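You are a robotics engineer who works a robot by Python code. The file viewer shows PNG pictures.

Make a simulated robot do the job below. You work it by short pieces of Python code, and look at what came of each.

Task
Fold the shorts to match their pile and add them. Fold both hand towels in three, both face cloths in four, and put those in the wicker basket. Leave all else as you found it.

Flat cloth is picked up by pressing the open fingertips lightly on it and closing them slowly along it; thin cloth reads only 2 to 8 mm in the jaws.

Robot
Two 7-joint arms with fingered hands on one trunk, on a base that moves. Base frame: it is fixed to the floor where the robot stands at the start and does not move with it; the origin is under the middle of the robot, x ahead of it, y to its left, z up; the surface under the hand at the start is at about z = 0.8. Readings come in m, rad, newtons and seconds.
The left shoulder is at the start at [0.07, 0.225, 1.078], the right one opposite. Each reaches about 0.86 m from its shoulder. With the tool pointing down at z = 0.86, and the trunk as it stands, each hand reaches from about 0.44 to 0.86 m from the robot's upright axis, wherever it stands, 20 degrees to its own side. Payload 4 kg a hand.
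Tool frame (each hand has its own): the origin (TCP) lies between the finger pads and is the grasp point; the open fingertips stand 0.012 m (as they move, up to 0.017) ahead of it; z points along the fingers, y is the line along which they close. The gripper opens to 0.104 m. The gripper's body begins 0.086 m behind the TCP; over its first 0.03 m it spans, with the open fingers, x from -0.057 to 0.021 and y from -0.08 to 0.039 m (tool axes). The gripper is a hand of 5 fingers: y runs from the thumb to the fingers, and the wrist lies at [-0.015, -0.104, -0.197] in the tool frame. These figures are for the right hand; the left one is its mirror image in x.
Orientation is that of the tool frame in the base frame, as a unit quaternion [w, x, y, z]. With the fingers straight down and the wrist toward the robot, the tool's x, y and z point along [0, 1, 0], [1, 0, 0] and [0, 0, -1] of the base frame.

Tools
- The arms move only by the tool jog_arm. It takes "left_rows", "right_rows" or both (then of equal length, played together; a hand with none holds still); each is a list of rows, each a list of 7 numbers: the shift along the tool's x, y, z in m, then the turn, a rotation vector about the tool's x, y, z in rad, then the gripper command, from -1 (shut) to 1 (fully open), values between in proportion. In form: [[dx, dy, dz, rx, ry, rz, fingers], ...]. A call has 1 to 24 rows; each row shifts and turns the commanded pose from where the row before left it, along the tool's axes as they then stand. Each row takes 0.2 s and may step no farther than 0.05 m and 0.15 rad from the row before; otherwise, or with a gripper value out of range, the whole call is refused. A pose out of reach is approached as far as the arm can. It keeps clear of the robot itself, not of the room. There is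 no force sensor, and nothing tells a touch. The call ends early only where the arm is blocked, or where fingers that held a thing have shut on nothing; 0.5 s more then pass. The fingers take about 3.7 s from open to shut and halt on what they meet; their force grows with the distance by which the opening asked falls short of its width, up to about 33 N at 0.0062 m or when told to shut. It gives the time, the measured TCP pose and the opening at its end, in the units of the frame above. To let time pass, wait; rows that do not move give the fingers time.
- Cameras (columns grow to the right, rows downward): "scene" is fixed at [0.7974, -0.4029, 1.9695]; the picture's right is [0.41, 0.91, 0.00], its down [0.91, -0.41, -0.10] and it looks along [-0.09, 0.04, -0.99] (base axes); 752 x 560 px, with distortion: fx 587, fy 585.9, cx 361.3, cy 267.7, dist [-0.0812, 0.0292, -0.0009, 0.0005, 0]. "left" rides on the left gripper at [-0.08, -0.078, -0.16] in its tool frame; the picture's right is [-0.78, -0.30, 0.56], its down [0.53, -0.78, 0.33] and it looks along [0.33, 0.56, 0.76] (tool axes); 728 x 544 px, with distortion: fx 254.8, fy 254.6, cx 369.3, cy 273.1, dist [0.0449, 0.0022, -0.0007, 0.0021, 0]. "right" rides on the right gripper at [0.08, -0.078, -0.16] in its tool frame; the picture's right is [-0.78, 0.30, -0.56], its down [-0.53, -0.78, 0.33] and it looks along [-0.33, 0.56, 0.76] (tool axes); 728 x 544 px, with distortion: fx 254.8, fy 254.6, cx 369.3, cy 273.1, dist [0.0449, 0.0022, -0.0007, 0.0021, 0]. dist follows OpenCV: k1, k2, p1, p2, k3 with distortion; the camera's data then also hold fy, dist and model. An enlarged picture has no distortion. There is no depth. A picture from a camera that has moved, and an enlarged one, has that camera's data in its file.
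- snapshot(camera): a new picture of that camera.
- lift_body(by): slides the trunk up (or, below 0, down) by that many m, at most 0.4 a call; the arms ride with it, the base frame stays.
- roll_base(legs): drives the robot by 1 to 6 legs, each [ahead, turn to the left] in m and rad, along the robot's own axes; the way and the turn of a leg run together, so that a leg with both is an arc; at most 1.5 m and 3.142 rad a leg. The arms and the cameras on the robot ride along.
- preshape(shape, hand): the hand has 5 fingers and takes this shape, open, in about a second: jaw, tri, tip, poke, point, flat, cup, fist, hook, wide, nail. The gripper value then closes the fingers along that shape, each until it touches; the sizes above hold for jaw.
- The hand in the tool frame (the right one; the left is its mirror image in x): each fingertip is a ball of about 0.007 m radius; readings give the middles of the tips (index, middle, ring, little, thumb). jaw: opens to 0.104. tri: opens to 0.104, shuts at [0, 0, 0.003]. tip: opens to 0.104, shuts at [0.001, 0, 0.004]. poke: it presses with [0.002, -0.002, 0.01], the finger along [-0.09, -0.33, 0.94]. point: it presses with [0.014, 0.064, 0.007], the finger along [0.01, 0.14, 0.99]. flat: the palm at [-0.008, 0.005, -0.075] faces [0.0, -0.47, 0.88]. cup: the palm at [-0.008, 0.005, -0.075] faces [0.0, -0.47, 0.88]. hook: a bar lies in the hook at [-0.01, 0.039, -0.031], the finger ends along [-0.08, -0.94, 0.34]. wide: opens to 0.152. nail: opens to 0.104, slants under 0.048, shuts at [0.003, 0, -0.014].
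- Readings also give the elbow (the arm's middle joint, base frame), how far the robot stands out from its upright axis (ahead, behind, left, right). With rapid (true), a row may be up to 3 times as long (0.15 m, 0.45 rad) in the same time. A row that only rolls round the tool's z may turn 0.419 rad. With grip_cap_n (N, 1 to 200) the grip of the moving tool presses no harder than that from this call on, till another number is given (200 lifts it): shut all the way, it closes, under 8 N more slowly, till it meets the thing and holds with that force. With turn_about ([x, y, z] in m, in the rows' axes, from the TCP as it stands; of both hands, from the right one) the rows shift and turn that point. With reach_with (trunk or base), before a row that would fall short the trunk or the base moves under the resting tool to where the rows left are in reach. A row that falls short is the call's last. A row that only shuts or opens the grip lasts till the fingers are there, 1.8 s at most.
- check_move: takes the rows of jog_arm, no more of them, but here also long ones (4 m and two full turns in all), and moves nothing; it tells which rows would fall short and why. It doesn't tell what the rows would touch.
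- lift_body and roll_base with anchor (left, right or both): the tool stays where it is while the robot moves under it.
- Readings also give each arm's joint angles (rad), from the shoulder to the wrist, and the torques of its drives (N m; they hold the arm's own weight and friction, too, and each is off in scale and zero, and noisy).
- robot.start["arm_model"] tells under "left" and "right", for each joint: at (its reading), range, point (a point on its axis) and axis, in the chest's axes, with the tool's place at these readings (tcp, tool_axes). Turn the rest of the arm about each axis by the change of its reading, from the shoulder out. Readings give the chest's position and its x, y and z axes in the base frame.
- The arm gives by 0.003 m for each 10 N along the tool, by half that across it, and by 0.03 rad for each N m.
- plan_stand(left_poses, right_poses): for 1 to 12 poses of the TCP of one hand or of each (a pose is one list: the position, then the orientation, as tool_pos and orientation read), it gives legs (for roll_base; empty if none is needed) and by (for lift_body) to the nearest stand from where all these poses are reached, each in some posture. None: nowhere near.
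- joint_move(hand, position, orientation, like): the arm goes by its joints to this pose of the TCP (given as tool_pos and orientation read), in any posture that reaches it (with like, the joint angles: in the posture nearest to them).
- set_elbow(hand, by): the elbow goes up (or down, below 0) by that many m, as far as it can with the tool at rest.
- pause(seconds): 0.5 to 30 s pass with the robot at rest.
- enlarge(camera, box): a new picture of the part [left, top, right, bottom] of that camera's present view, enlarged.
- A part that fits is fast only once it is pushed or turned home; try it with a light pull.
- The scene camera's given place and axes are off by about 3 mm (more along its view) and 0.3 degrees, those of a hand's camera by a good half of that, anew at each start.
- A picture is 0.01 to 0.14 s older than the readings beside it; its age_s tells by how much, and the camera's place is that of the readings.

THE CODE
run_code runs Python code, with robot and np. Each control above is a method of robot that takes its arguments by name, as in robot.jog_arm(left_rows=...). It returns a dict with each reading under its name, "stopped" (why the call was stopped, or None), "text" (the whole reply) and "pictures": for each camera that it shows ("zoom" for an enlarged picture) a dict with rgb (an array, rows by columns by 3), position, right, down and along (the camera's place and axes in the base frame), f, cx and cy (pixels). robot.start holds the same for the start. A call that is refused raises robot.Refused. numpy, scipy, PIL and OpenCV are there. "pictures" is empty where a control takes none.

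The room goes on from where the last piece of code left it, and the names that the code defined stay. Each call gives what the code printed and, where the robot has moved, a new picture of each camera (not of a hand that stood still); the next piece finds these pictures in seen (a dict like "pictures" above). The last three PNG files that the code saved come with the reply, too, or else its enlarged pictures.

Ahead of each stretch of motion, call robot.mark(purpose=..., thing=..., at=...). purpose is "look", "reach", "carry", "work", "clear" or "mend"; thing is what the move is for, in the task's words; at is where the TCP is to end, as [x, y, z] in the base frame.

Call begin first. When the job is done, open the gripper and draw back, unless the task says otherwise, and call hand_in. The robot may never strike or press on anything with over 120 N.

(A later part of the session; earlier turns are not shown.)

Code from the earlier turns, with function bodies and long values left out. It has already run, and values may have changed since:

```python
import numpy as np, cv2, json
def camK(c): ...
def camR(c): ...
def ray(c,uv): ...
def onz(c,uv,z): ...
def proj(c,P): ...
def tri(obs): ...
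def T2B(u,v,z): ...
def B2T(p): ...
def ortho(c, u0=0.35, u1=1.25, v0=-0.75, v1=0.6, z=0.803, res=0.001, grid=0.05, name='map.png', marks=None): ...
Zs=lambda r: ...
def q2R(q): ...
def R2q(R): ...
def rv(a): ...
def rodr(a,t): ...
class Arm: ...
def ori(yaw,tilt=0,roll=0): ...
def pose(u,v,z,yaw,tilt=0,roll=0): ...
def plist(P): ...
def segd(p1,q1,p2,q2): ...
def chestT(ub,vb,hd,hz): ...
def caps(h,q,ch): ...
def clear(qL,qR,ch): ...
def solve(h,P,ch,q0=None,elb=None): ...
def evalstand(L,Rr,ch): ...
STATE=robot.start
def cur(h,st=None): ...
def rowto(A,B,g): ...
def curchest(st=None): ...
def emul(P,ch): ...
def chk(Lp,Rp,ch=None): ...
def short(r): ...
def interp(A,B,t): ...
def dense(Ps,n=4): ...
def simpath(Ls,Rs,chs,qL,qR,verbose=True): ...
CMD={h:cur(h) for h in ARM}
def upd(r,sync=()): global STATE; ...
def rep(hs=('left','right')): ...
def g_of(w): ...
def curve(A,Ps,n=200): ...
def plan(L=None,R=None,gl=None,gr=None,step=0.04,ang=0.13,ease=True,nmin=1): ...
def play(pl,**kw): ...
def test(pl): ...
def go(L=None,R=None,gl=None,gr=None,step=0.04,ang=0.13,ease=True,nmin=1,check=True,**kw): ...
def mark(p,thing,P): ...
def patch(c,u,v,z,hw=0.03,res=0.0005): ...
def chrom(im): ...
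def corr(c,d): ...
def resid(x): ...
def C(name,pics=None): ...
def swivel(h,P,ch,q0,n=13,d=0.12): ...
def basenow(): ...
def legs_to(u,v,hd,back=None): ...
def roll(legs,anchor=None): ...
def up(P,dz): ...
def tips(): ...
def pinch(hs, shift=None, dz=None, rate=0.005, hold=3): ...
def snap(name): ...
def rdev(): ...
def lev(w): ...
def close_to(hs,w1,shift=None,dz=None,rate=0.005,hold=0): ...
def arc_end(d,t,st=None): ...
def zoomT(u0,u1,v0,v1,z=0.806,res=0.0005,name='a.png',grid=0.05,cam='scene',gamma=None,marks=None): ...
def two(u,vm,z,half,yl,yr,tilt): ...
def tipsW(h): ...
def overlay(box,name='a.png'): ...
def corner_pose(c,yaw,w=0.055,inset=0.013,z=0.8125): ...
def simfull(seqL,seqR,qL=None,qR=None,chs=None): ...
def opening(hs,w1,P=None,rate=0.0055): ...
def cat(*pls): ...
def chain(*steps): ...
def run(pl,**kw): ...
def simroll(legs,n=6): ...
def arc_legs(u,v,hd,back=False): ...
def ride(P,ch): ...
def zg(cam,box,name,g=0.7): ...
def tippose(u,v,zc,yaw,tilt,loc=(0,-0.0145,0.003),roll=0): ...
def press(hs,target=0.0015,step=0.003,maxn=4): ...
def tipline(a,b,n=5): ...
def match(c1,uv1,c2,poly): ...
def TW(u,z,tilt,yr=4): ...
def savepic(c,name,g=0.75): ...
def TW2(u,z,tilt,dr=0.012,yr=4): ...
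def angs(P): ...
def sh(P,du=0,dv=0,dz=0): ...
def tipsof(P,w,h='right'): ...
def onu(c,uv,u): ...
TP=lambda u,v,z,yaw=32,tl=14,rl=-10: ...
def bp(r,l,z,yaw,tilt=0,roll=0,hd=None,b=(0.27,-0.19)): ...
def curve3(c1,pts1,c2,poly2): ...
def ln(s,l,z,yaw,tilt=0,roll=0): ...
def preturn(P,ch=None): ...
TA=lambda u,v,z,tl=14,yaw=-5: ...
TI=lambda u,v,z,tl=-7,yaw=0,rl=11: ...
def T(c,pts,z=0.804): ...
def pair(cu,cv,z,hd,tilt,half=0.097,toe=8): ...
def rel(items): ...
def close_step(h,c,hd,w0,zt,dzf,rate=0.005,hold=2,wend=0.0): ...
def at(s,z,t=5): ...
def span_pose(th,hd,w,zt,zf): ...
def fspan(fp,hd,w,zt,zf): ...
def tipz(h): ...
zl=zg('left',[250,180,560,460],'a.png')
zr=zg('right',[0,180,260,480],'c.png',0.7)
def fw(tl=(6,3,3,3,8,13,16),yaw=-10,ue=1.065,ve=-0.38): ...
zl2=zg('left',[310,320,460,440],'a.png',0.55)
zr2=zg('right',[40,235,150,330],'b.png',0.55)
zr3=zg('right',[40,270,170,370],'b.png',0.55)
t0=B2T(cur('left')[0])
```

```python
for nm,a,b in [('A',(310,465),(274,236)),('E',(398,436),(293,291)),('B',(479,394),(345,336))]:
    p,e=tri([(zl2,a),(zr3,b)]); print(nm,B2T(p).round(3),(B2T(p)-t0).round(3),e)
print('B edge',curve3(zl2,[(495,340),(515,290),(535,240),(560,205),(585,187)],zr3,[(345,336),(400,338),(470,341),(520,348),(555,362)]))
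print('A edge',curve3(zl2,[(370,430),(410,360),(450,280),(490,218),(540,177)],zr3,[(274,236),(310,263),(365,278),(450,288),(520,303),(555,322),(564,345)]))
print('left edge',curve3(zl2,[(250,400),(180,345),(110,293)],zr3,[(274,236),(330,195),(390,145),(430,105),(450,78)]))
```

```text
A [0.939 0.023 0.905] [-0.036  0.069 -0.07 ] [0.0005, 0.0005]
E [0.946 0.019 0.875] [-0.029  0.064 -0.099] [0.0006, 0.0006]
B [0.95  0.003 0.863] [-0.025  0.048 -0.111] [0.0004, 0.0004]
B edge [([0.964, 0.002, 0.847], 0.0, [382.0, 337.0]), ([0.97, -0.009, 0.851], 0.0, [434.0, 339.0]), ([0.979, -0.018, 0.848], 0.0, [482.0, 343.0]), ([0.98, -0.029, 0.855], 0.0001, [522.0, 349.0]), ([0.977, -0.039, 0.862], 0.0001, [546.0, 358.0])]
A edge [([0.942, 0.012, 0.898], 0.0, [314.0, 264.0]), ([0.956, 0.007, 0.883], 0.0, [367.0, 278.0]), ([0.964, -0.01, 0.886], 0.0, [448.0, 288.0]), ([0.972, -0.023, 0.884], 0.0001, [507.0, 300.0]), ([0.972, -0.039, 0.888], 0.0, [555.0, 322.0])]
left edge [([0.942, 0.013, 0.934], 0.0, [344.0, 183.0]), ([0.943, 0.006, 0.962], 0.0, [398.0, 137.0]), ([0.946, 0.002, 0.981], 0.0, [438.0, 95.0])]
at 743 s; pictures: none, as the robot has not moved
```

```python
def fw(yaw=-10,ue=1.065,ve=-0.385):
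    a=np.radians(yaw);d=np.array([np.cos(a),np.sin(a)]);e=np.array([ue,ve])
    S=[(-0.148,1.0,3),(-0.135,0.955,2),(-0.09,0.937,2),(-0.04,0.92,6),(-0.012,0.895,12),(0,0.875,15)]
    return [pose(0.965,-0.18,1.04,yaw,9),pose(0.93,-0.31,1.048,yaw,6)]+[pose(*(e+s*d),z,yaw,t) for s,z,t in S]
ch=chestT(0.266,-0.19,-15.1,1.142); c0=curchest()
def ride(P,ch):
    c,C=ch;c0,C0=curchest(); return (c+C@(C0.T@(P[0]-c0)),C@C0.T@P[1])
qL=np.array(STATE['left_joint angles']);qR=np.array(STATE['right_joint angles'])
Ls=[ride(CMD['left'],ch)]+fw(); R0=ride(CMD['right'],ch); print(B2T(R0[0]))
simpath(Ls,[R0]*len(Ls),[ch]*len(Ls),qL,qR)
R1=pose(0.76,-0.33,1.40,4,38)
simpath(Ls,[R0]+[R1]*(len(Ls)-1),[ch]*len(Ls),qL,qR)
print(short(chk(fw(),None,ch)))
```

```text
[ 0.78652689 -0.3238887   1.2799    ]
0 err 0.0 arm/wall/body [0.19 0.06 0.25] eL [0.68 0.15 1.08] eR [ 0.56 -0.58  1.2 ] [ 1.3  0.8 -1.1  1.6  0.8 -1.2  0.8] [ 1.7  0.3 -0.9  1.8  0.8 -1.7  0.9]
1 err 0.0 arm/wall/body [0.11 0.06 0.25] eL [0.7  0.12 1.11] eR [ 0.56 -0.58  1.2 ] [ 1.4  0.7 -1.1  1.6  0.8 -1.4  0.9] [ 1.7  0.3 -0.9  1.8  0.8 -1.7  0.9]
2 err 0.0 arm/wall/body [0.02 0.06 0.25] eL [0.72 0.01 1.13] eR [ 0.56 -0.58  1.2 ] [ 1.5  0.3 -1.2  1.4  0.8 -1.6  1. ] [ 1.7  0.3 -0.9  1.8  0.8 -1.7  0.9]
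3 err 0.0 arm/wall/body [0.02 0.06 0.25] eL [ 0.72 -0.04  1.11] eR [ 0.56 -0.58  1.2 ] [ 1.5  0.2 -1.2  1.3  0.7 -1.5  1.1] [ 1.7  0.3 -0.9  1.8  0.8 -1.7  0.9]
4 err 0.0 arm/wall/body [0.05 0.06 0.25] eL [ 0.71 -0.04  1.09] eR [ 0.56 -0.58  1.2 ] [ 1.4  0.2 -1.3  1.2  0.7 -1.4  1.1] [ 1.7  0.3 -0.9  1.8  0.8 -1.7  0.9]
5 err 0.0 arm/wall/body [0.09 0.06 0.25] eL [ 0.71 -0.07  1.09] eR [ 0.56 -0.58  1.2 ] [ 1.4  0.1 -1.3  0.9  0.7 -1.3  0.9] [ 1.7  0.3 -0.9  1.8  0.8 -1.7  0.9]
6 err 0.0 arm/wall/body [0.12 0.06 0.25] eL [ 0.7  -0.11  1.1 ] eR [ 0.56 -0.58  1.2 ] [ 1.4 -0.1 -1.3  0.6  0.7 -1.1  0.8] [ 1.7  0.3 -0.9  1.8  0.8 -1.7  0.9]
7 err 0.0 arm/wall/body [0.15 0.06 0.25] eL [ 0.68 -0.14  1.09] eR [ 0.56 -0.58  1.2 ] [ 1.4 -0.1 -1.3  0.4  0.6 -0.9  0.9] [ 1.7  0.3 -0.9  1.8  0.8 -1.7  0.9]
8 err 0.001 arm/wall/body [0.17 0.06 0.22] eL [ 0.66 -0.18  1.09] eR [ 0.56 -0.58  1.2 ] [ 1.4 -0.3 -1.3  0.1  0.6 -0.7  0.8] [ 1.7  0.3 -0.9  1.8  0.8 -1.7  0.9]
0 err 0.0 arm/wall/body [0.19 0.06 0.25] eL [0.68 0.15 1.08] eR [ 0.56 -0.58  1.2 ] [ 1.3  0.8 -1.1  1.6  0.8 -1.2  0.8] [ 1.7  0.3 -0.9  1.8  0.8 -1.7  0.9]
1 err 0.0 arm/wall/body [0.2  0.06 0.25] eL [0.7  0.12 1.11] eR [ 0.54 -0.57  1.27] [ 1.4  0.7 -1.1  1.6  0.8 -1.4  0.9] [ 1.9  0.3 -0.8  1.7  0.9 -1.7  0.8]
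2 err 0.0 arm/wall/body [0.13 0.07 0.26] eL [0.72 0.01 1.13] eR [ 0.54 -0.57  1.27] [ 1.5  0.3 -1.2  1.4  0.8 -1.6  1. ] [ 1.9  0.3 -0.8  1.7  0.9 -1.7  0.8]
3 err 0.0 arm/wall/body [0.14 0.07 0.26] eL [ 0.72 -0.04  1.11] eR [ 0.54 -0.57  1.27] [ 1.5  0.2 -1.2  1.3  0.7 -1.5  1.1] [ 1.9  0.3 -0.8  1.7  0.9 -1.7  0.8]
4 err 0.0 arm/wall/body [0.17 0.07 0.26] eL [ 0.71 -0.04  1.09] eR [ 0.54 -0.57  1.27] [ 1.4  0.2 -1.3  1.2  0.7 -1.4  1.1] [ 1.9  0.3 -0.8  1.7  0.9 -1.7  0.8]
5 err 0.0 arm/wall/body [0.21 0.07 0.26] eL [ 0.71 -0.07  1.09] eR [ 0.54 -0.57  1.27] [ 1.4  0.1 -1.3  0.9  0.7 -1.3  0.9] [ 1.9  0.3 -0.8  1.7  0.9 -1.7  0.8]
6 err 0.0 arm/wall/body [0.24 0.07 0.26] eL [ 0.7  -0.11  1.1 ] eR [ 0.54 -0.57  1.27] [ 1.4 -0.1 -1.3  0.6  0.7 -1.1  0.8] [ 1.9  0.3 -0.8  1.7  0.9 -1.7  0.8]
7 err 0.0 arm/wall/body [0.27 0.07 0.25] eL [ 0.68 -0.14  1.09] eR [ 0.54 -0.57  1.27] [ 1.4 -0.1 -1.3  0.4  0.6 -0.9  0.9] [ 1.9  0.3 -0.8  1.7  0.9 -1.7  0.8]
8 err 0.001 arm/wall/body [0.29 0.07 0.22] eL [ 0.66 -0.18  1.09] eR [ 0.54 -0.57  1.27] [ 1.4 -0.3 -1.3  0.1  0.6 -0.7  0.8] [ 1.9  0.3 -0.8  1.7  0.9 -1.7  0.8]
every row is in reach
left fingertips at the last pose, as n
at 743 s; pictures: scene
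```

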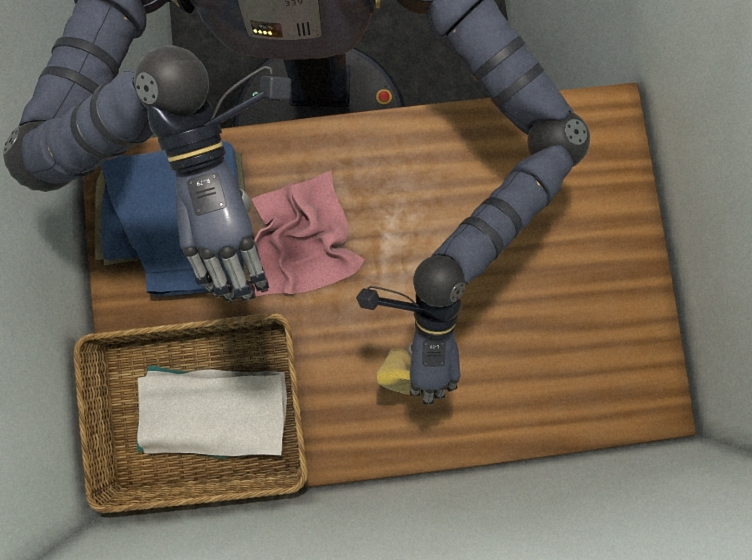

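```python
ch=chestT(0.266,-0.19,-20.1,1.142)
R1=pose(0.76,-0.33,1.40,2,38); R1pre=emul(R1,ch); L1pre=pose(0.955,-0.05,1.05,-2,10)
print(B2T(R1pre[0]),B2T(ride(L1pre,ch)[0]))
qa,qb=simfull([L1pre],[R1pre])
Ls=[ride(L1pre,ch)]+fw()[1:]
simpath(Ls,[R1]*len(Ls),[ch]*len(Ls),qa,qb)
```

```text
[ 0.77875214 -0.21513445  1.4001    ] [ 0.96882544 -0.20865492  1.0499    ]
0 err 0.0 arm/wall/body [0.19 0.1  0.25] eL [0.63 0.21 1.08] eR [ 0.61 -0.54  1.2 ] [ 1.3  0.8 -1.1  1.6  0.8 -1.2  0.8] [ 1.7  0.3 -0.9  1.8  0.8 -1.7  0.9]
1 err 0.0 arm/wall/body [0.19 0.11 0.25] eL [0.64 0.2  1.11] eR [ 0.6  -0.5   1.27] [ 1.4  0.7 -1.1  1.6  0.8 -1.4  0.9] [ 1.9  0.2 -0.8  1.6  0.8 -1.7  0.8]
0 err 0.0 arm/wall/body [0.2  0.07 0.25] eL [0.72 0.1  1.11] eR [ 0.52 -0.57  1.27] [ 1.4  0.7 -1.1  1.6  0.8 -1.4  0.9] [ 1.9  0.2 -0.8  1.6  0.8 -1.7  0.8]
1 err 0.0 arm/wall/body [0.13 0.07 0.25] eL [0.74 0.01 1.12] eR [ 0.52 -0.57  1.27] [ 1.5  0.4 -1.2  1.5  0.8 -1.6  1.1] [ 1.9  0.2 -0.8  1.6  0.8 -1.7  0.8]
2 err 0.0 arm/wall/body [0.14 0.07 0.25] eL [ 0.74 -0.03  1.11] eR [ 0.52 -0.57  1.27] [ 1.4  0.3 -1.2  1.4  0.7 -1.6  1.1] [ 1.9  0.2 -0.8  1.6  0.8 -1.7  0.8]
3 err 0.0 arm/wall/body [0.17 0.07 0.25] eL [ 0.73 -0.04  1.09] eR [ 0.52 -0.57  1.27] [ 1.4  0.3 -1.2  1.3  0.7 -1.5  1.1] [ 1.9  0.2 -0.8  1.6  0.8 -1.7  0.8]
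4 err 0.0 arm/wall/body [0.21 0.07 0.25] eL [ 0.73 -0.06  1.09] eR [ 0.52 -0.57  1.27] [ 1.4  0.2 -1.2  1.1  0.7 -1.4  1. ] [ 1.9  0.2 -0.8  1.6  0.8 -1.7  0.8]
5 err 0.0 arm/wall/body [0.24 0.07 0.25] eL [ 0.72 -0.09  1.09] eR [ 0.52 -0.57  1.27] [ 1.4  0.1 -1.3  0.8  0.7 -1.2  0.9] [ 1.9  0.2 -0.8  1.6  0.8 -1.7  0.8]
6 err 0.0 arm/wall/body [0.27 0.07 0.25] eL [ 0.72 -0.1   1.07] eR [ 0.52 -0.57  1.27] [ 1.3  0.1 -1.3  0.7  0.6 -1.   1. ] [ 1.9  0.2 -0.8  1.6  0.8 -1.7  0.8]
7 err 0.0 arm/wall/body [0.3  0.07 0.25] eL [ 0.71 -0.11  1.07] eR [ 0.52 -0.57  1.27] [ 1.3  0.1 -1.3  0.6  0.5 -0.9  1. ] [ 1.9  0.2 -0.8  1.6  0.8 -1.7  0.8]
at 743 s; pictures: none, as the robot has not moved
```

```python
F=fw()
mark('carry','yellow face cloth',F[-1])
r=go(L=[L1pre],R=[R1pre],step=0.035)
r=roll([[0,-0.227]])
print(tipz('left'))
zl=zg('left',[250,180,620,480],'a.png')
zs=zoomT(0.8,1.2,-0.7,-0.1,z=0.845,res=0.0006,name='b.png',gamma=0.7)
```

```text
left T [ 0.9688 -0.2054  1.0493] dev [0. 0. 0.] 0.0 w 0.0191 elb [0.72 0.11 1.11] q [ 1.41  0.73 -1.09  1.64  0.83 -1.43  0.86]
right T [ 0.7612 -0.3274  1.4012] dev [0. 0. 0.] 0.0 w 0.0384 elb [ 0.51 -0.58  1.29] q [ 1.99  0.22 -0.87  1.63  0.91 -1.61  0.87]
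base [ 0.263 -0.191] -19.7 chest 1.142 t 746.7
[[0.981, -0.2155, 1.0484], [0.9894, -0.1995, 1.0496], [0.9878, -0.1825, 1.0518], [0.9616, -0.2058, 1.0484]]
at 748 s; pictures: scene, right, left, a.png, b.png
```

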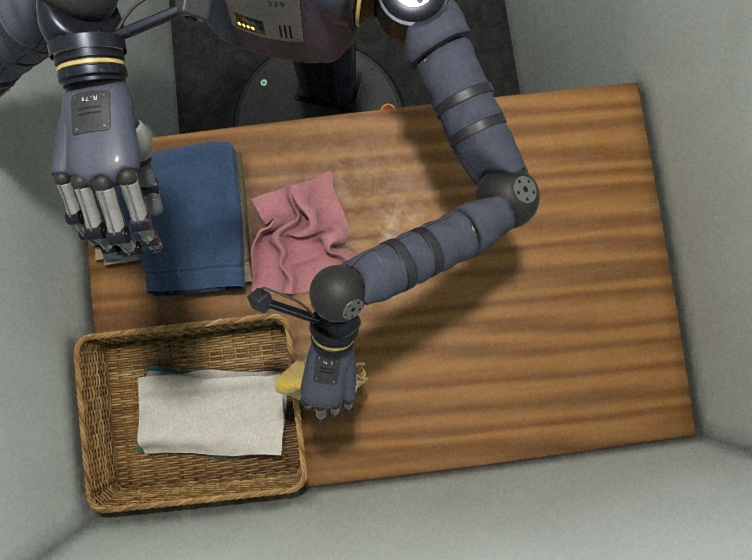

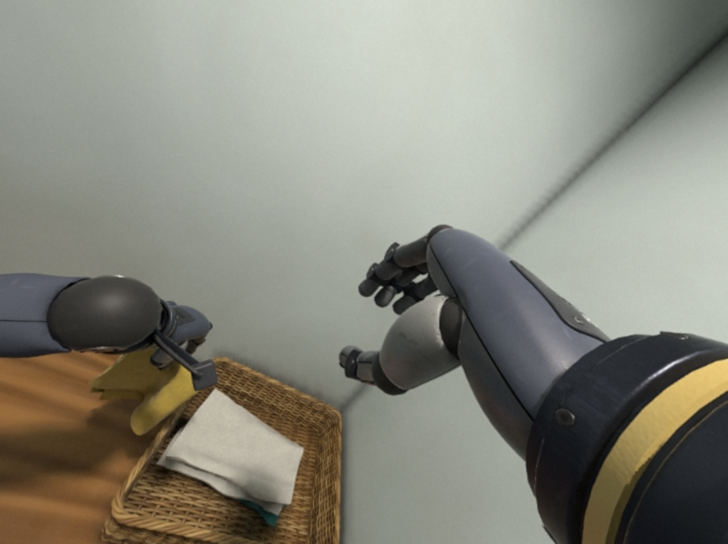

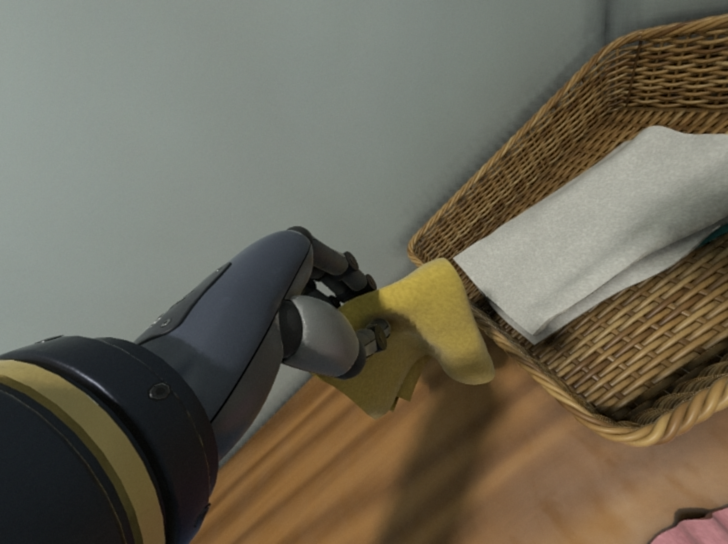

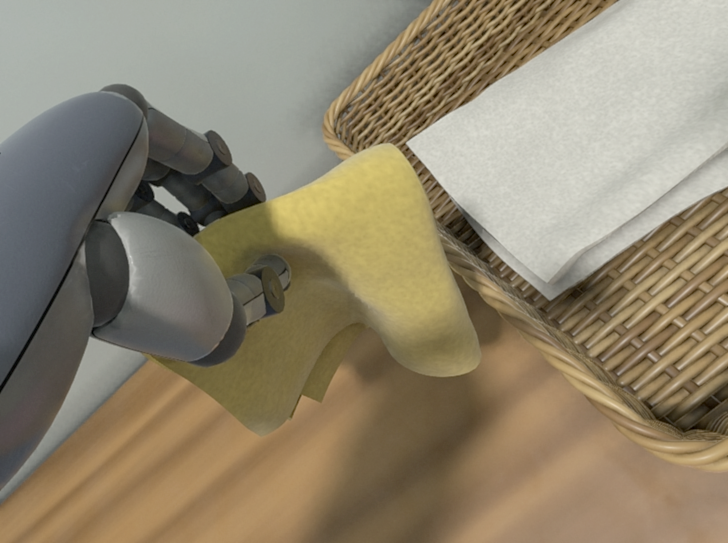

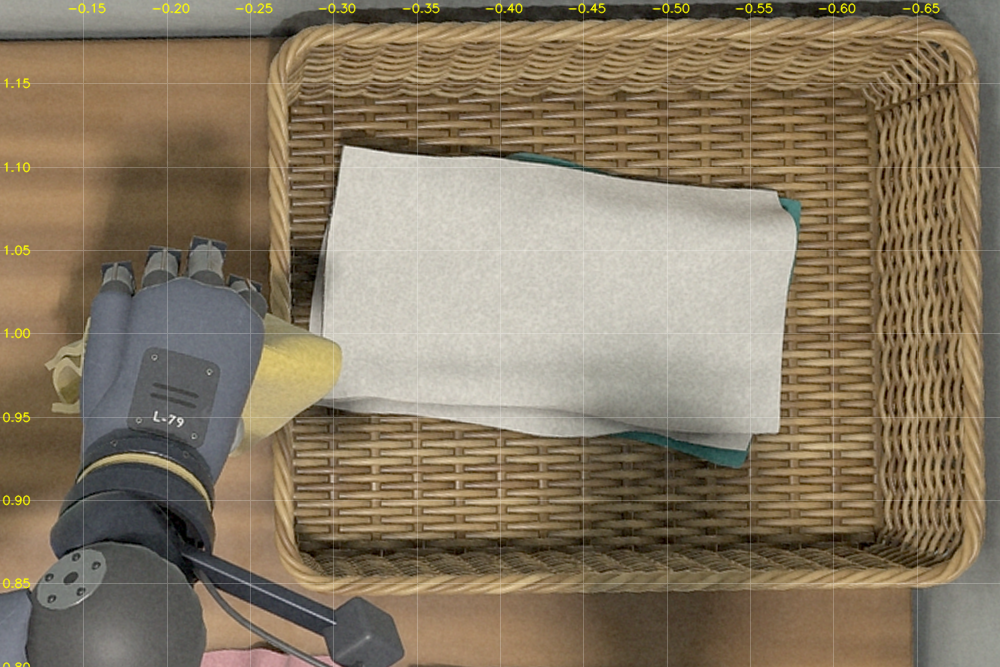

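```python
zs2=zg('scene',[335,350,395,405],'a.png',0.6)
zr2=zg('right',[70,330,220,450],'b.png',0.6)
```

```text
at 749 s; pictures: a.png, b.png
```

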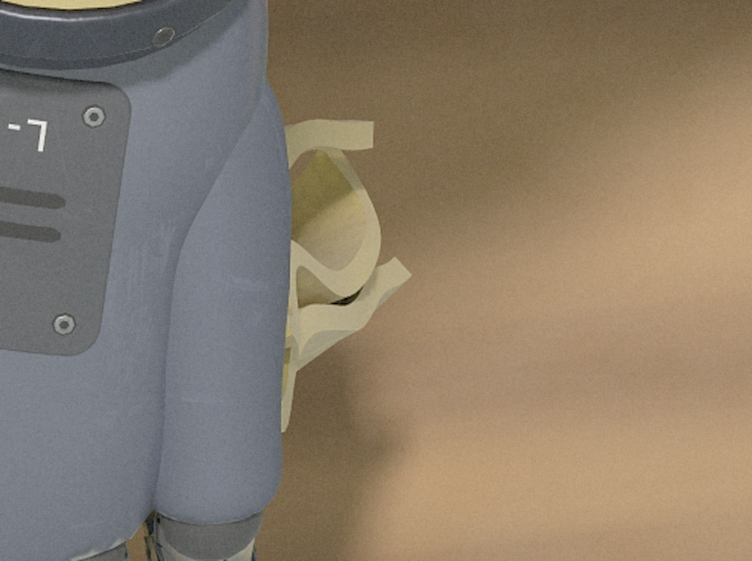

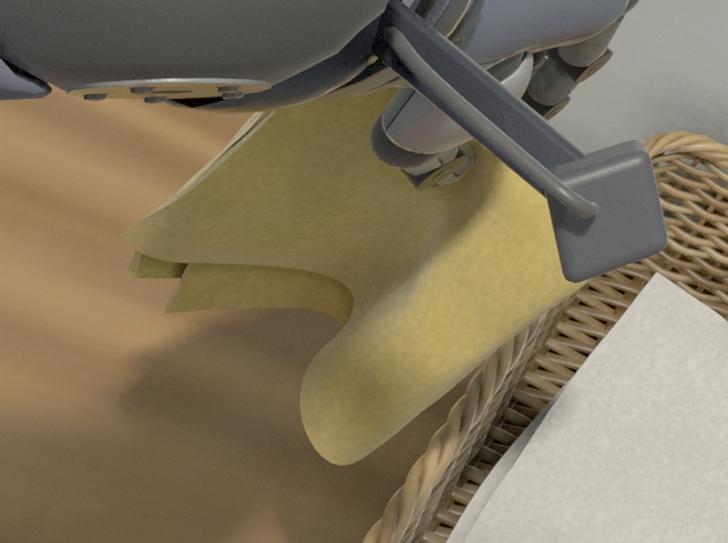

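```python
zl2=zg('left',[310,320,460,440],'c.png',0.55)
t0=B2T(cur('left')[0])
def P_(c,p): return proj(c,[T2B(*p)])[0].round()
for nm,b in [('A',(120,237)),('E',(129,278)),('B',(166,312))]:
    o,d=ray(zr2,b)
    print(nm,[ (round(z,3),P_(zs2,B2T(o+d*(z-o[2])/d[2])).tolist(),P_(zl2,B2T(o+d*(z-o[2])/d[2])).tolist()) for z in (0.93,0.94,0.95,0.96,0.97,0.98)])
```

```text
A [(0.93, [435.0, 258.0], [355.0, 375.0]), (0.94, [418.0, 224.0], [351.0, 390.0]), (0.95, [401.0, 190.0], [346.0, 407.0]), (0.96, [384.0, 156.0], [341.0, 424.0]), (0.97, [366.0, 121.0], [336.0, 444.0]), (0.98, [348.0, 85.0], [329.0, 466.0])]
E [(0.93, [351.0, 193.0], [418.0, 389.0]), (0.94, [335.0, 161.0], [416.0, 405.0]), (0.95, [319.0, 127.0], [412.0, 423.0]), (0.96, [302.0, 93.0], [409.0, 442.0]), (0.97, [285.0, 59.0], [405.0, 463.0]), (0.98, [268.0, 24.0], [401.0, 486.0])]
B [(0.93, [244.0, 167.0], [488.0, 367.0]), (0.94, [229.0, 135.0], [487.0, 383.0]), (0.95, [214.0, 101.0], [486.0, 400.0]), (0.96, [199.0, 68.0], [484.0, 419.0]), (0.97, [183.0, 33.0], [483.0, 440.0]), (0.98, [166.0, -2.0], [481.0, 463.0])]
at 749 s; pictures: c.png
```

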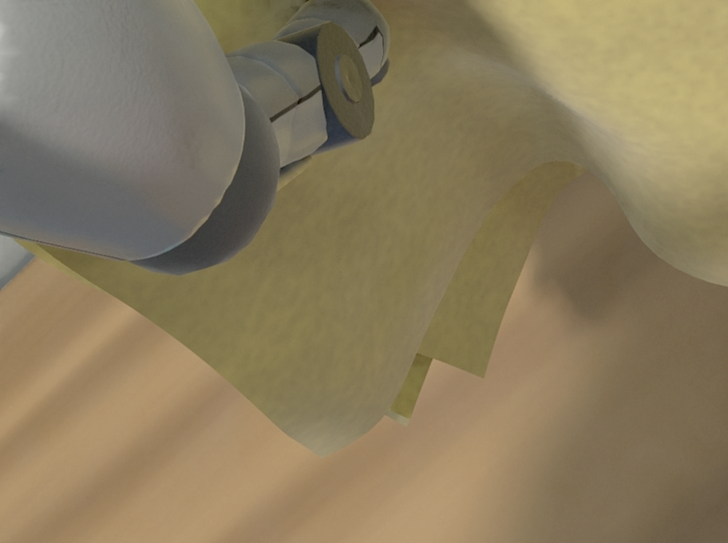

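```python
F=fw()[1:]
print([B2T(p[0]).round(3).tolist() for p in F])
r=go(L=F[:5],step=[0.035,0.03,0.025,0.018,0.018])
print(r.get('stopped')); rep(('left',))
zl=zg('left',[250,200,620,520],'a.png')
zr=zg('right',[120,330,340,520],'b.png',0.6)
zs=zoomT(0.8,1.2,-0.6,-0.15,z=0.845,res=0.0006,name='c.png',gamma=0.7)
```

```text
[[0.93, -0.31, 1.048], [0.919, -0.359, 1.0], [0.932, -0.362, 0.955], [0.976, -0.369, 0.937], [1.026, -0.378, 0.92], [1.053, -0.383, 0.895], [1.065, -0.385, 0.875]]
None
left T [ 1.025  -0.3781  0.9195] dev [-0.6 -0.  -0.5] 0.006 w 0.012 elb [ 0.72 -0.09  1.08] q [ 1.37  0.12 -1.23  0.82  0.64 -1.16  0.91]
base [ 0.263 -0.191] -19.7 chest 1.143 t 752.0
at 752 s; pictures: scene, left, a.png, b.png, c.png
```

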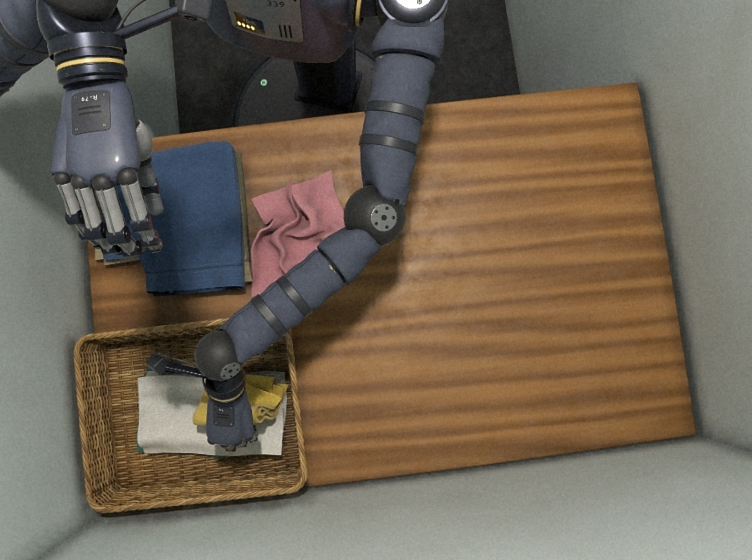

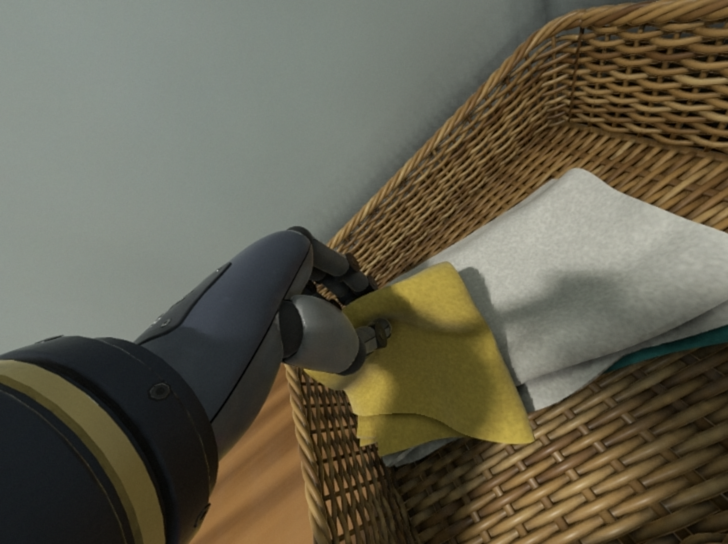

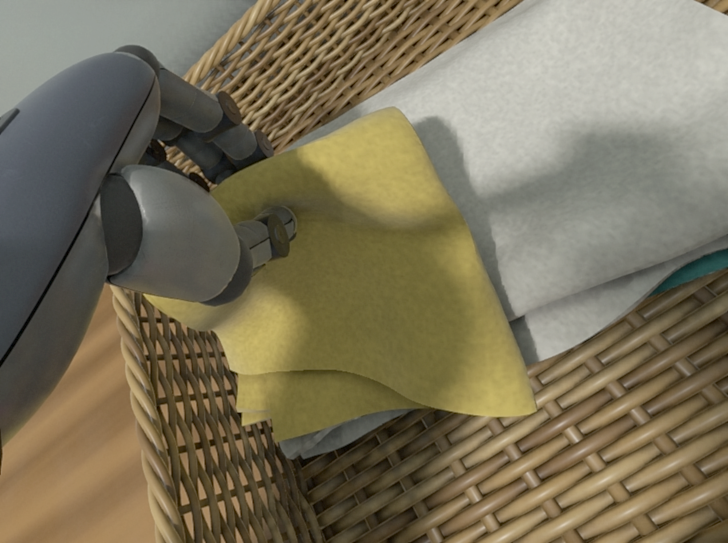

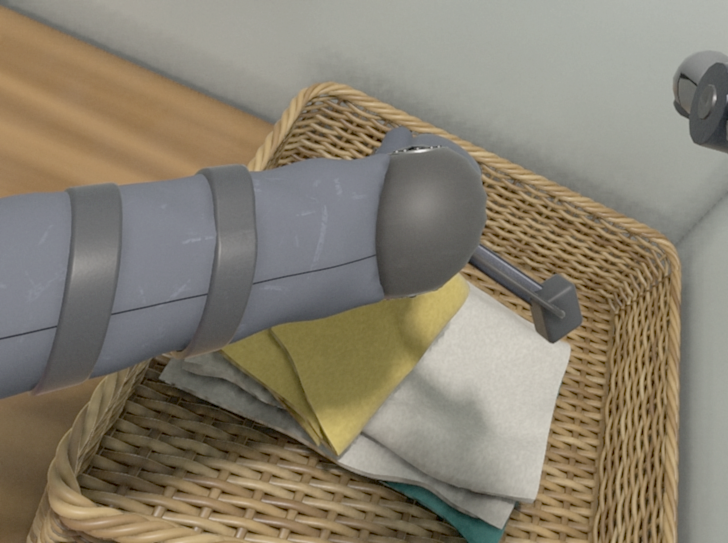

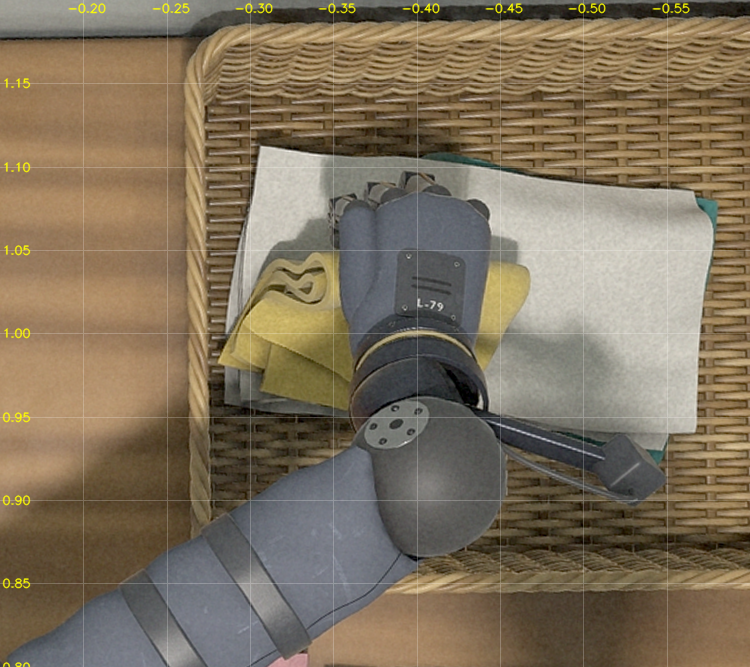

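```python
zs=zoomT(0.92,1.08,-0.40,-0.26,z=0.86,res=0.0002,name='a.png',gamma=0.7,grid=0.02)
zl=zg('left',[300,330,560,490],'b.png',0.6)
print(STATE['left_fingertips'])
```

```text
[[-0.0067, 0.014, 0.0034], [0.0111, 0.0158, 0.004], [0.0277, 0.0096, 0.0001], [0.0425, 0.0119, -0.0124], [-0.0022, -0.0069, 0.0016]]
at 752 s; pictures: a.png, b.png
```

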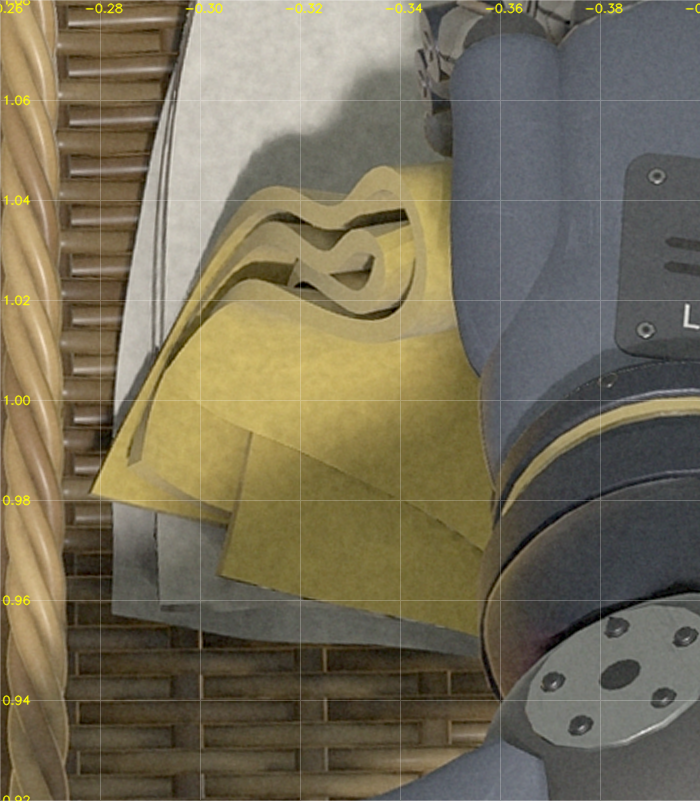

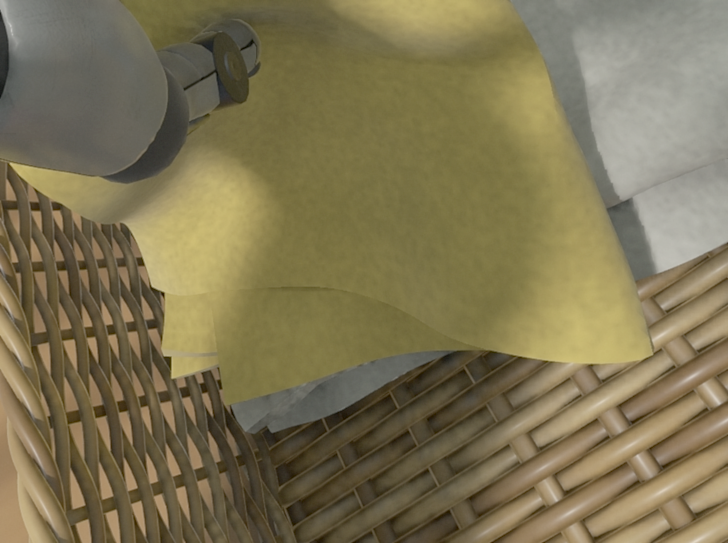

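```python
E1=pose(1.047,-0.384,0.897,-9,10);E2=pose(1.058,-0.387,0.876,-9,12)
E3=pose(1.074,-0.39,0.878,-9,17);E4=pose(1.072,-0.39,0.93,-9,19)
print(test(plan(L=[E1,E2,E3,E4])))
r=go(L=[E1,E2],step=0.014)
print(r.get('stopped')); rep(('left',))
zl=zg('left',[250,200,620,520],'a.png')
zs=zoomT(0.9,1.18,-0.52,-0.24,z=0.855,res=0.0004,name='c.png',gamma=0.7)
```

```text
[]
None
left T [ 1.0578 -0.3877  0.8757] dev [-0.2 -0.7 -0.3] 0.001 w 0.0115 elb [ 0.71 -0.12  1.07] q [ 1.33  0.01 -1.26  0.57  0.52 -0.93  0.96]
base [ 0.263 -0.191] -19.7 chest 1.143 t 753.5
at 754 s; pictures: scene, left, a.png, c.png
```

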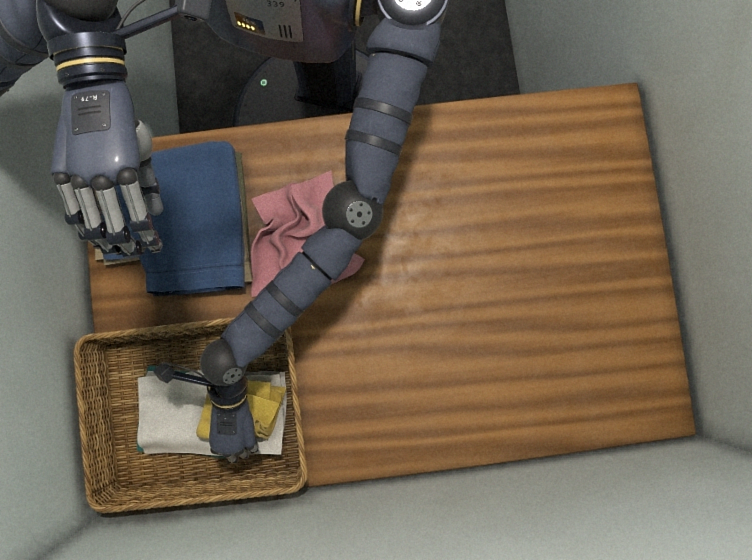

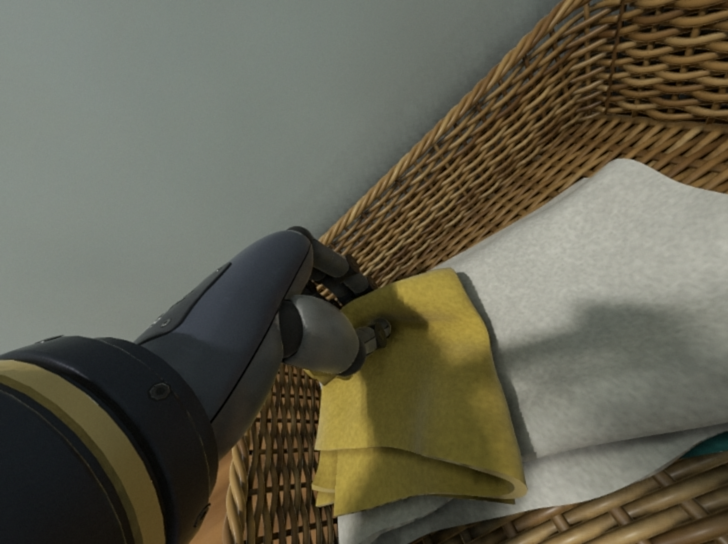

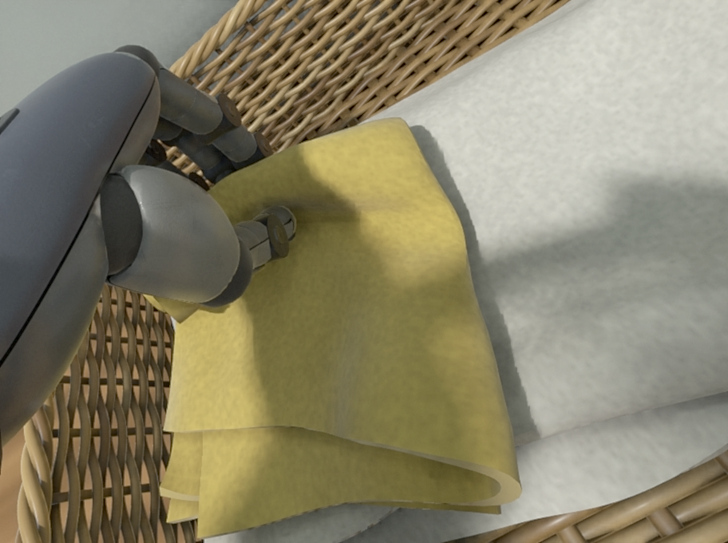

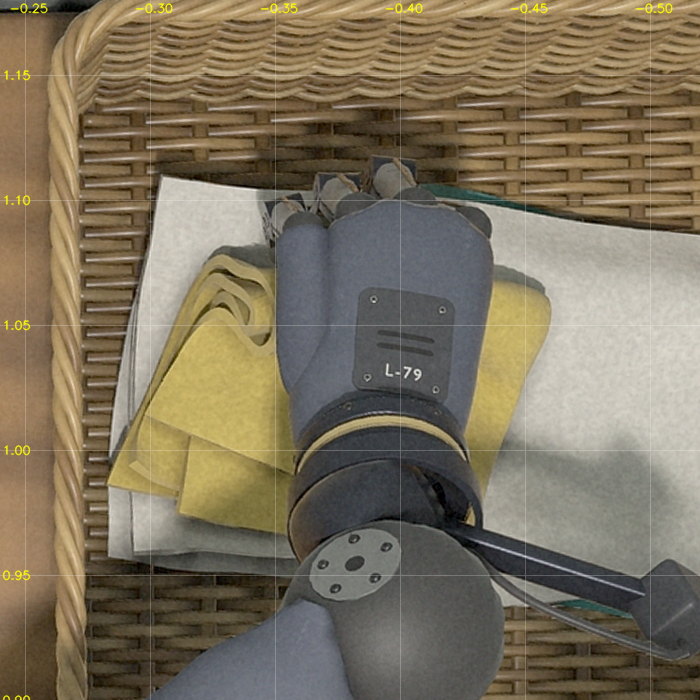

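```python
mark('clear','yellow face cloth',E4)
r=play(opening(['left'],0.05,{'left':E3}))
print(r.get('stopped')); 
if not r.get('stopped'):
    r=go(L=[E4],step=0.018)
rep(('left',))
zl=zg('left',[250,200,620,520],'a.png')
zs=zoomT(0.9,1.18,-0.52,-0.24,z=0.855,res=0.0004,name='c.png',gamma=0.7)
```

```text
None
left T [ 1.0714 -0.3904  0.9298] dev [-0.6 -0.4 -0.2] 0.004 w 0.0481 elb [ 0.71 -0.11  1.09] q [ 1.38  0.06 -1.31  0.68  0.46 -0.95  1.05]
base [ 0.263 -0.191] -19.7 chest 1.142 t 756.9
at 757 s; pictures: scene, left, a.png, c.png
```

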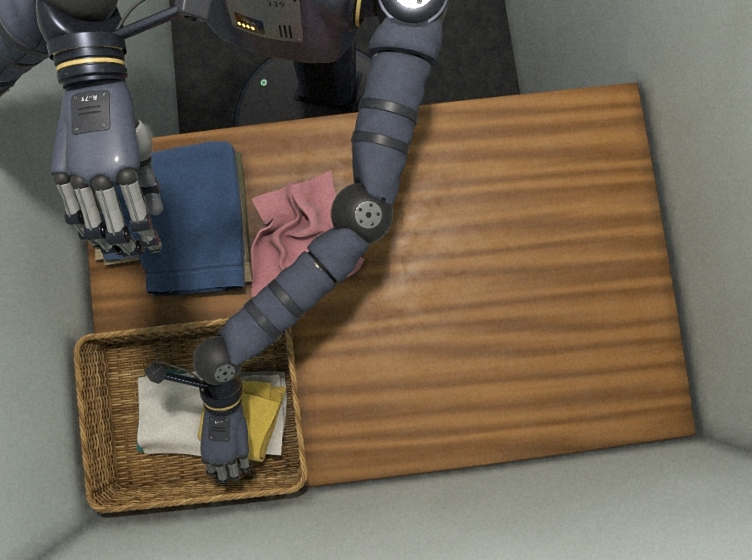

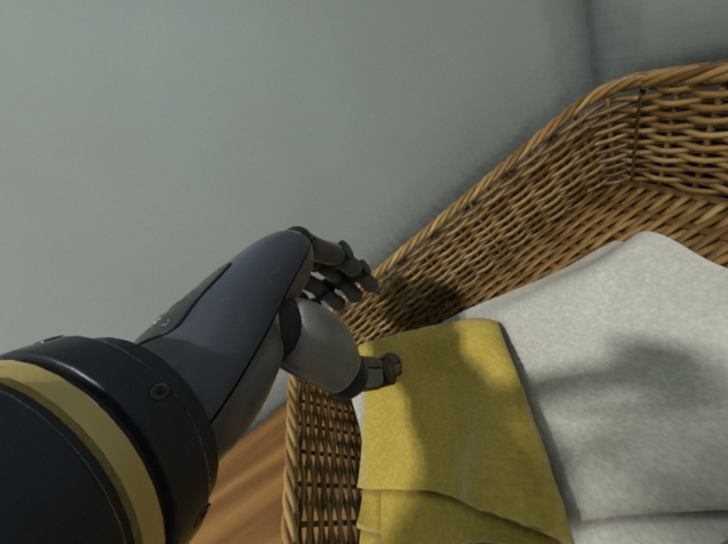

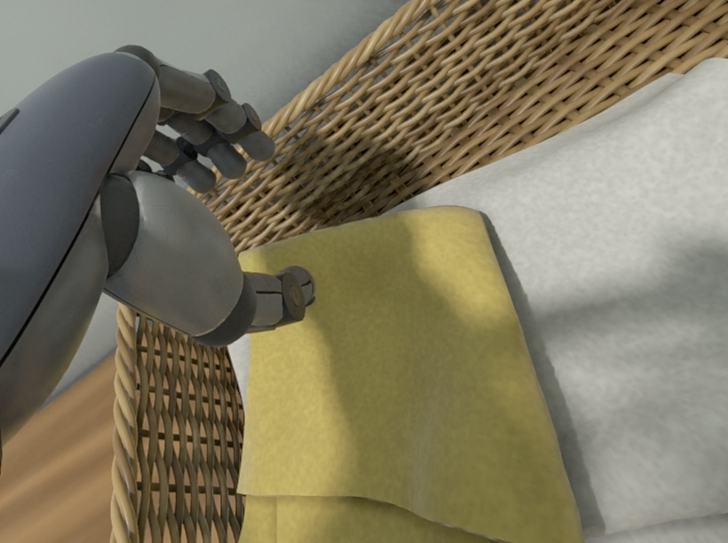

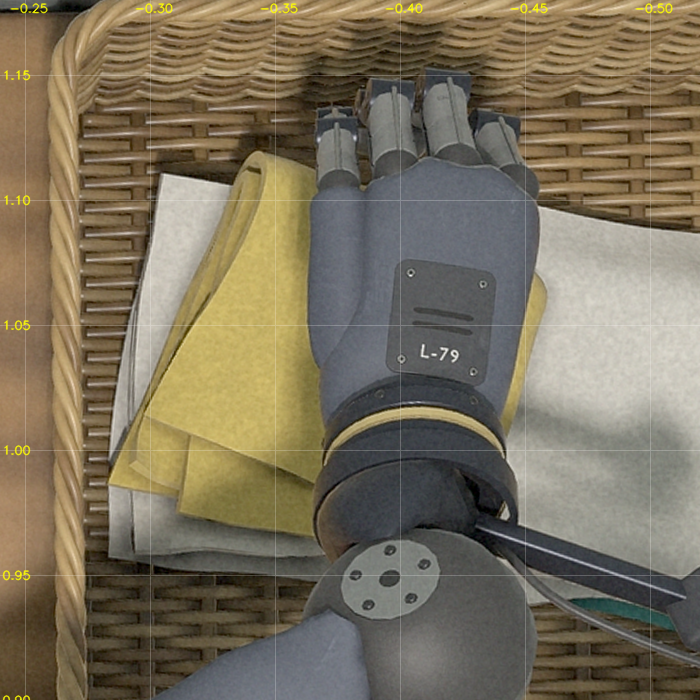

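```python
zr=zg('right',[140,370,320,520],'b.png',0.6)
cl=snap('left'); ortho(cl,0.92,1.16,-0.56,-0.26,z=0.858,res=0.0004,name='a.png')
```

```text
at 757 s; pictures: b.png, a.png
```

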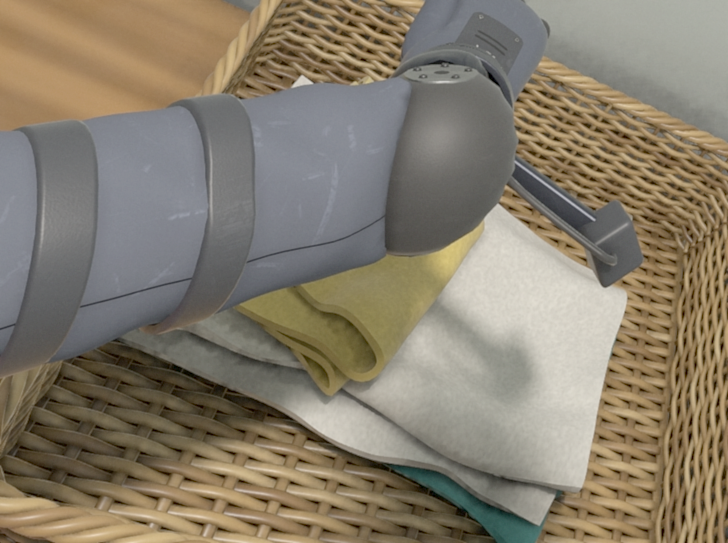

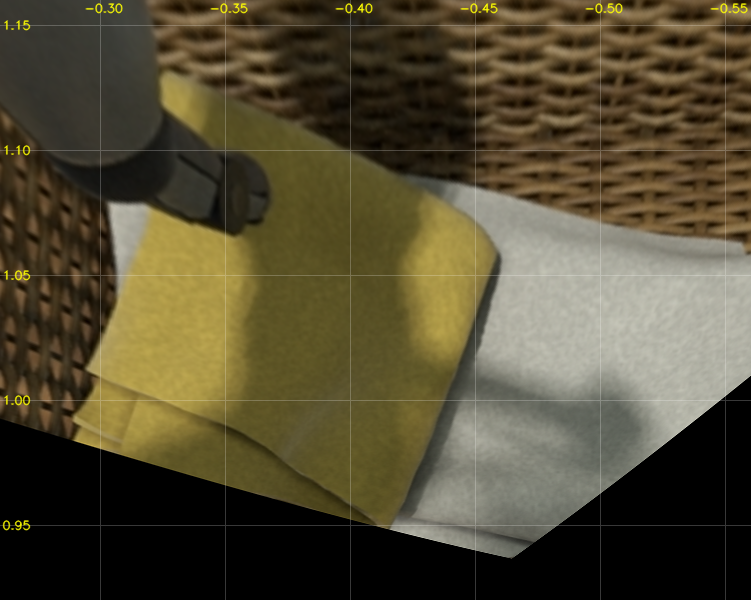

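```python
Ro=[pose(1.045,-0.36,0.99,-10,18),pose(0.97,-0.22,1.02,-14,14),pose(0.92,-0.09,1.0,-18,10)]
simfull(Ro,[CMD['right']]*3)
mark('clear','yellow face cloth',Ro[-1])
r=go(L=Ro,gl=[g_of(0.06),g_of(0.075),g_of(0.08)],step=0.04)
rep()
zs=zoomT(0.8,1.2,-0.7,-0.22,z=0.855,res=0.0005,name='a.png',gamma=0.8)
zp=zoomT(0.5,0.88,-0.42,-0.05,z=0.806,res=0.0004,name='b.png',gamma=0.8)
```

```text
0 err 0.0 arm/wall/body [0.28 0.06 0.26] eL [ 0.71 -0.11  1.09] eR [ 0.51 -0.58  1.29] [ 1.4  0.1 -1.3  0.7  0.5 -0.9  1. ] [ 2.   0.2 -0.9  1.6  0.9 -1.6  0.9]
1 err 0.0 arm/wall/body [0.23 0.06 0.26] eL [ 0.73 -0.05  1.1 ] eR [ 0.51 -0.58  1.29] [ 1.4  0.2 -1.3  1.   0.5 -1.1  1. ] [ 2.   0.2 -0.9  1.6  0.9 -1.6  0.9]
2 err 0.0 arm/wall/body [0.22 0.06 0.26] eL [0.71 0.11 1.1 ] eR [ 0.51 -0.58  1.29] [ 1.4  0.7 -1.2  1.7  0.7 -1.3  1. ] [ 2.   0.2 -0.9  1.6  0.9 -1.6  0.9]
3 err 0.0 arm/wall/body [0.24 0.06 0.26] eL [0.64 0.23 1.11] eR [ 0.51 -0.58  1.29] [ 1.3  1.2 -1.1  2.   1.  -1.2  0.8] [ 2.   0.2 -0.9  1.6  0.9 -1.6  0.9]
left T [ 0.9196 -0.0905  0.9998] dev [-0.4 -0.5 -0.2] 0.006 w 0.081 elb [0.64 0.23 1.11] q [ 1.27  1.17 -1.1   1.97  0.94 -1.21  0.84]
right T [ 0.761  -0.3278  1.4012] dev [-0.2 -0.4  0. ] 0.0 w 0.0384 elb [ 0.51 -0.58  1.29] q [ 1.99  0.22 -0.87  1.63  0.91 -1.61  0.87]
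base [ 0.263 -0.191] -19.7 chest 1.142 t 759.6
at 760 s; pictures: scene, left, a.png, b.png
```

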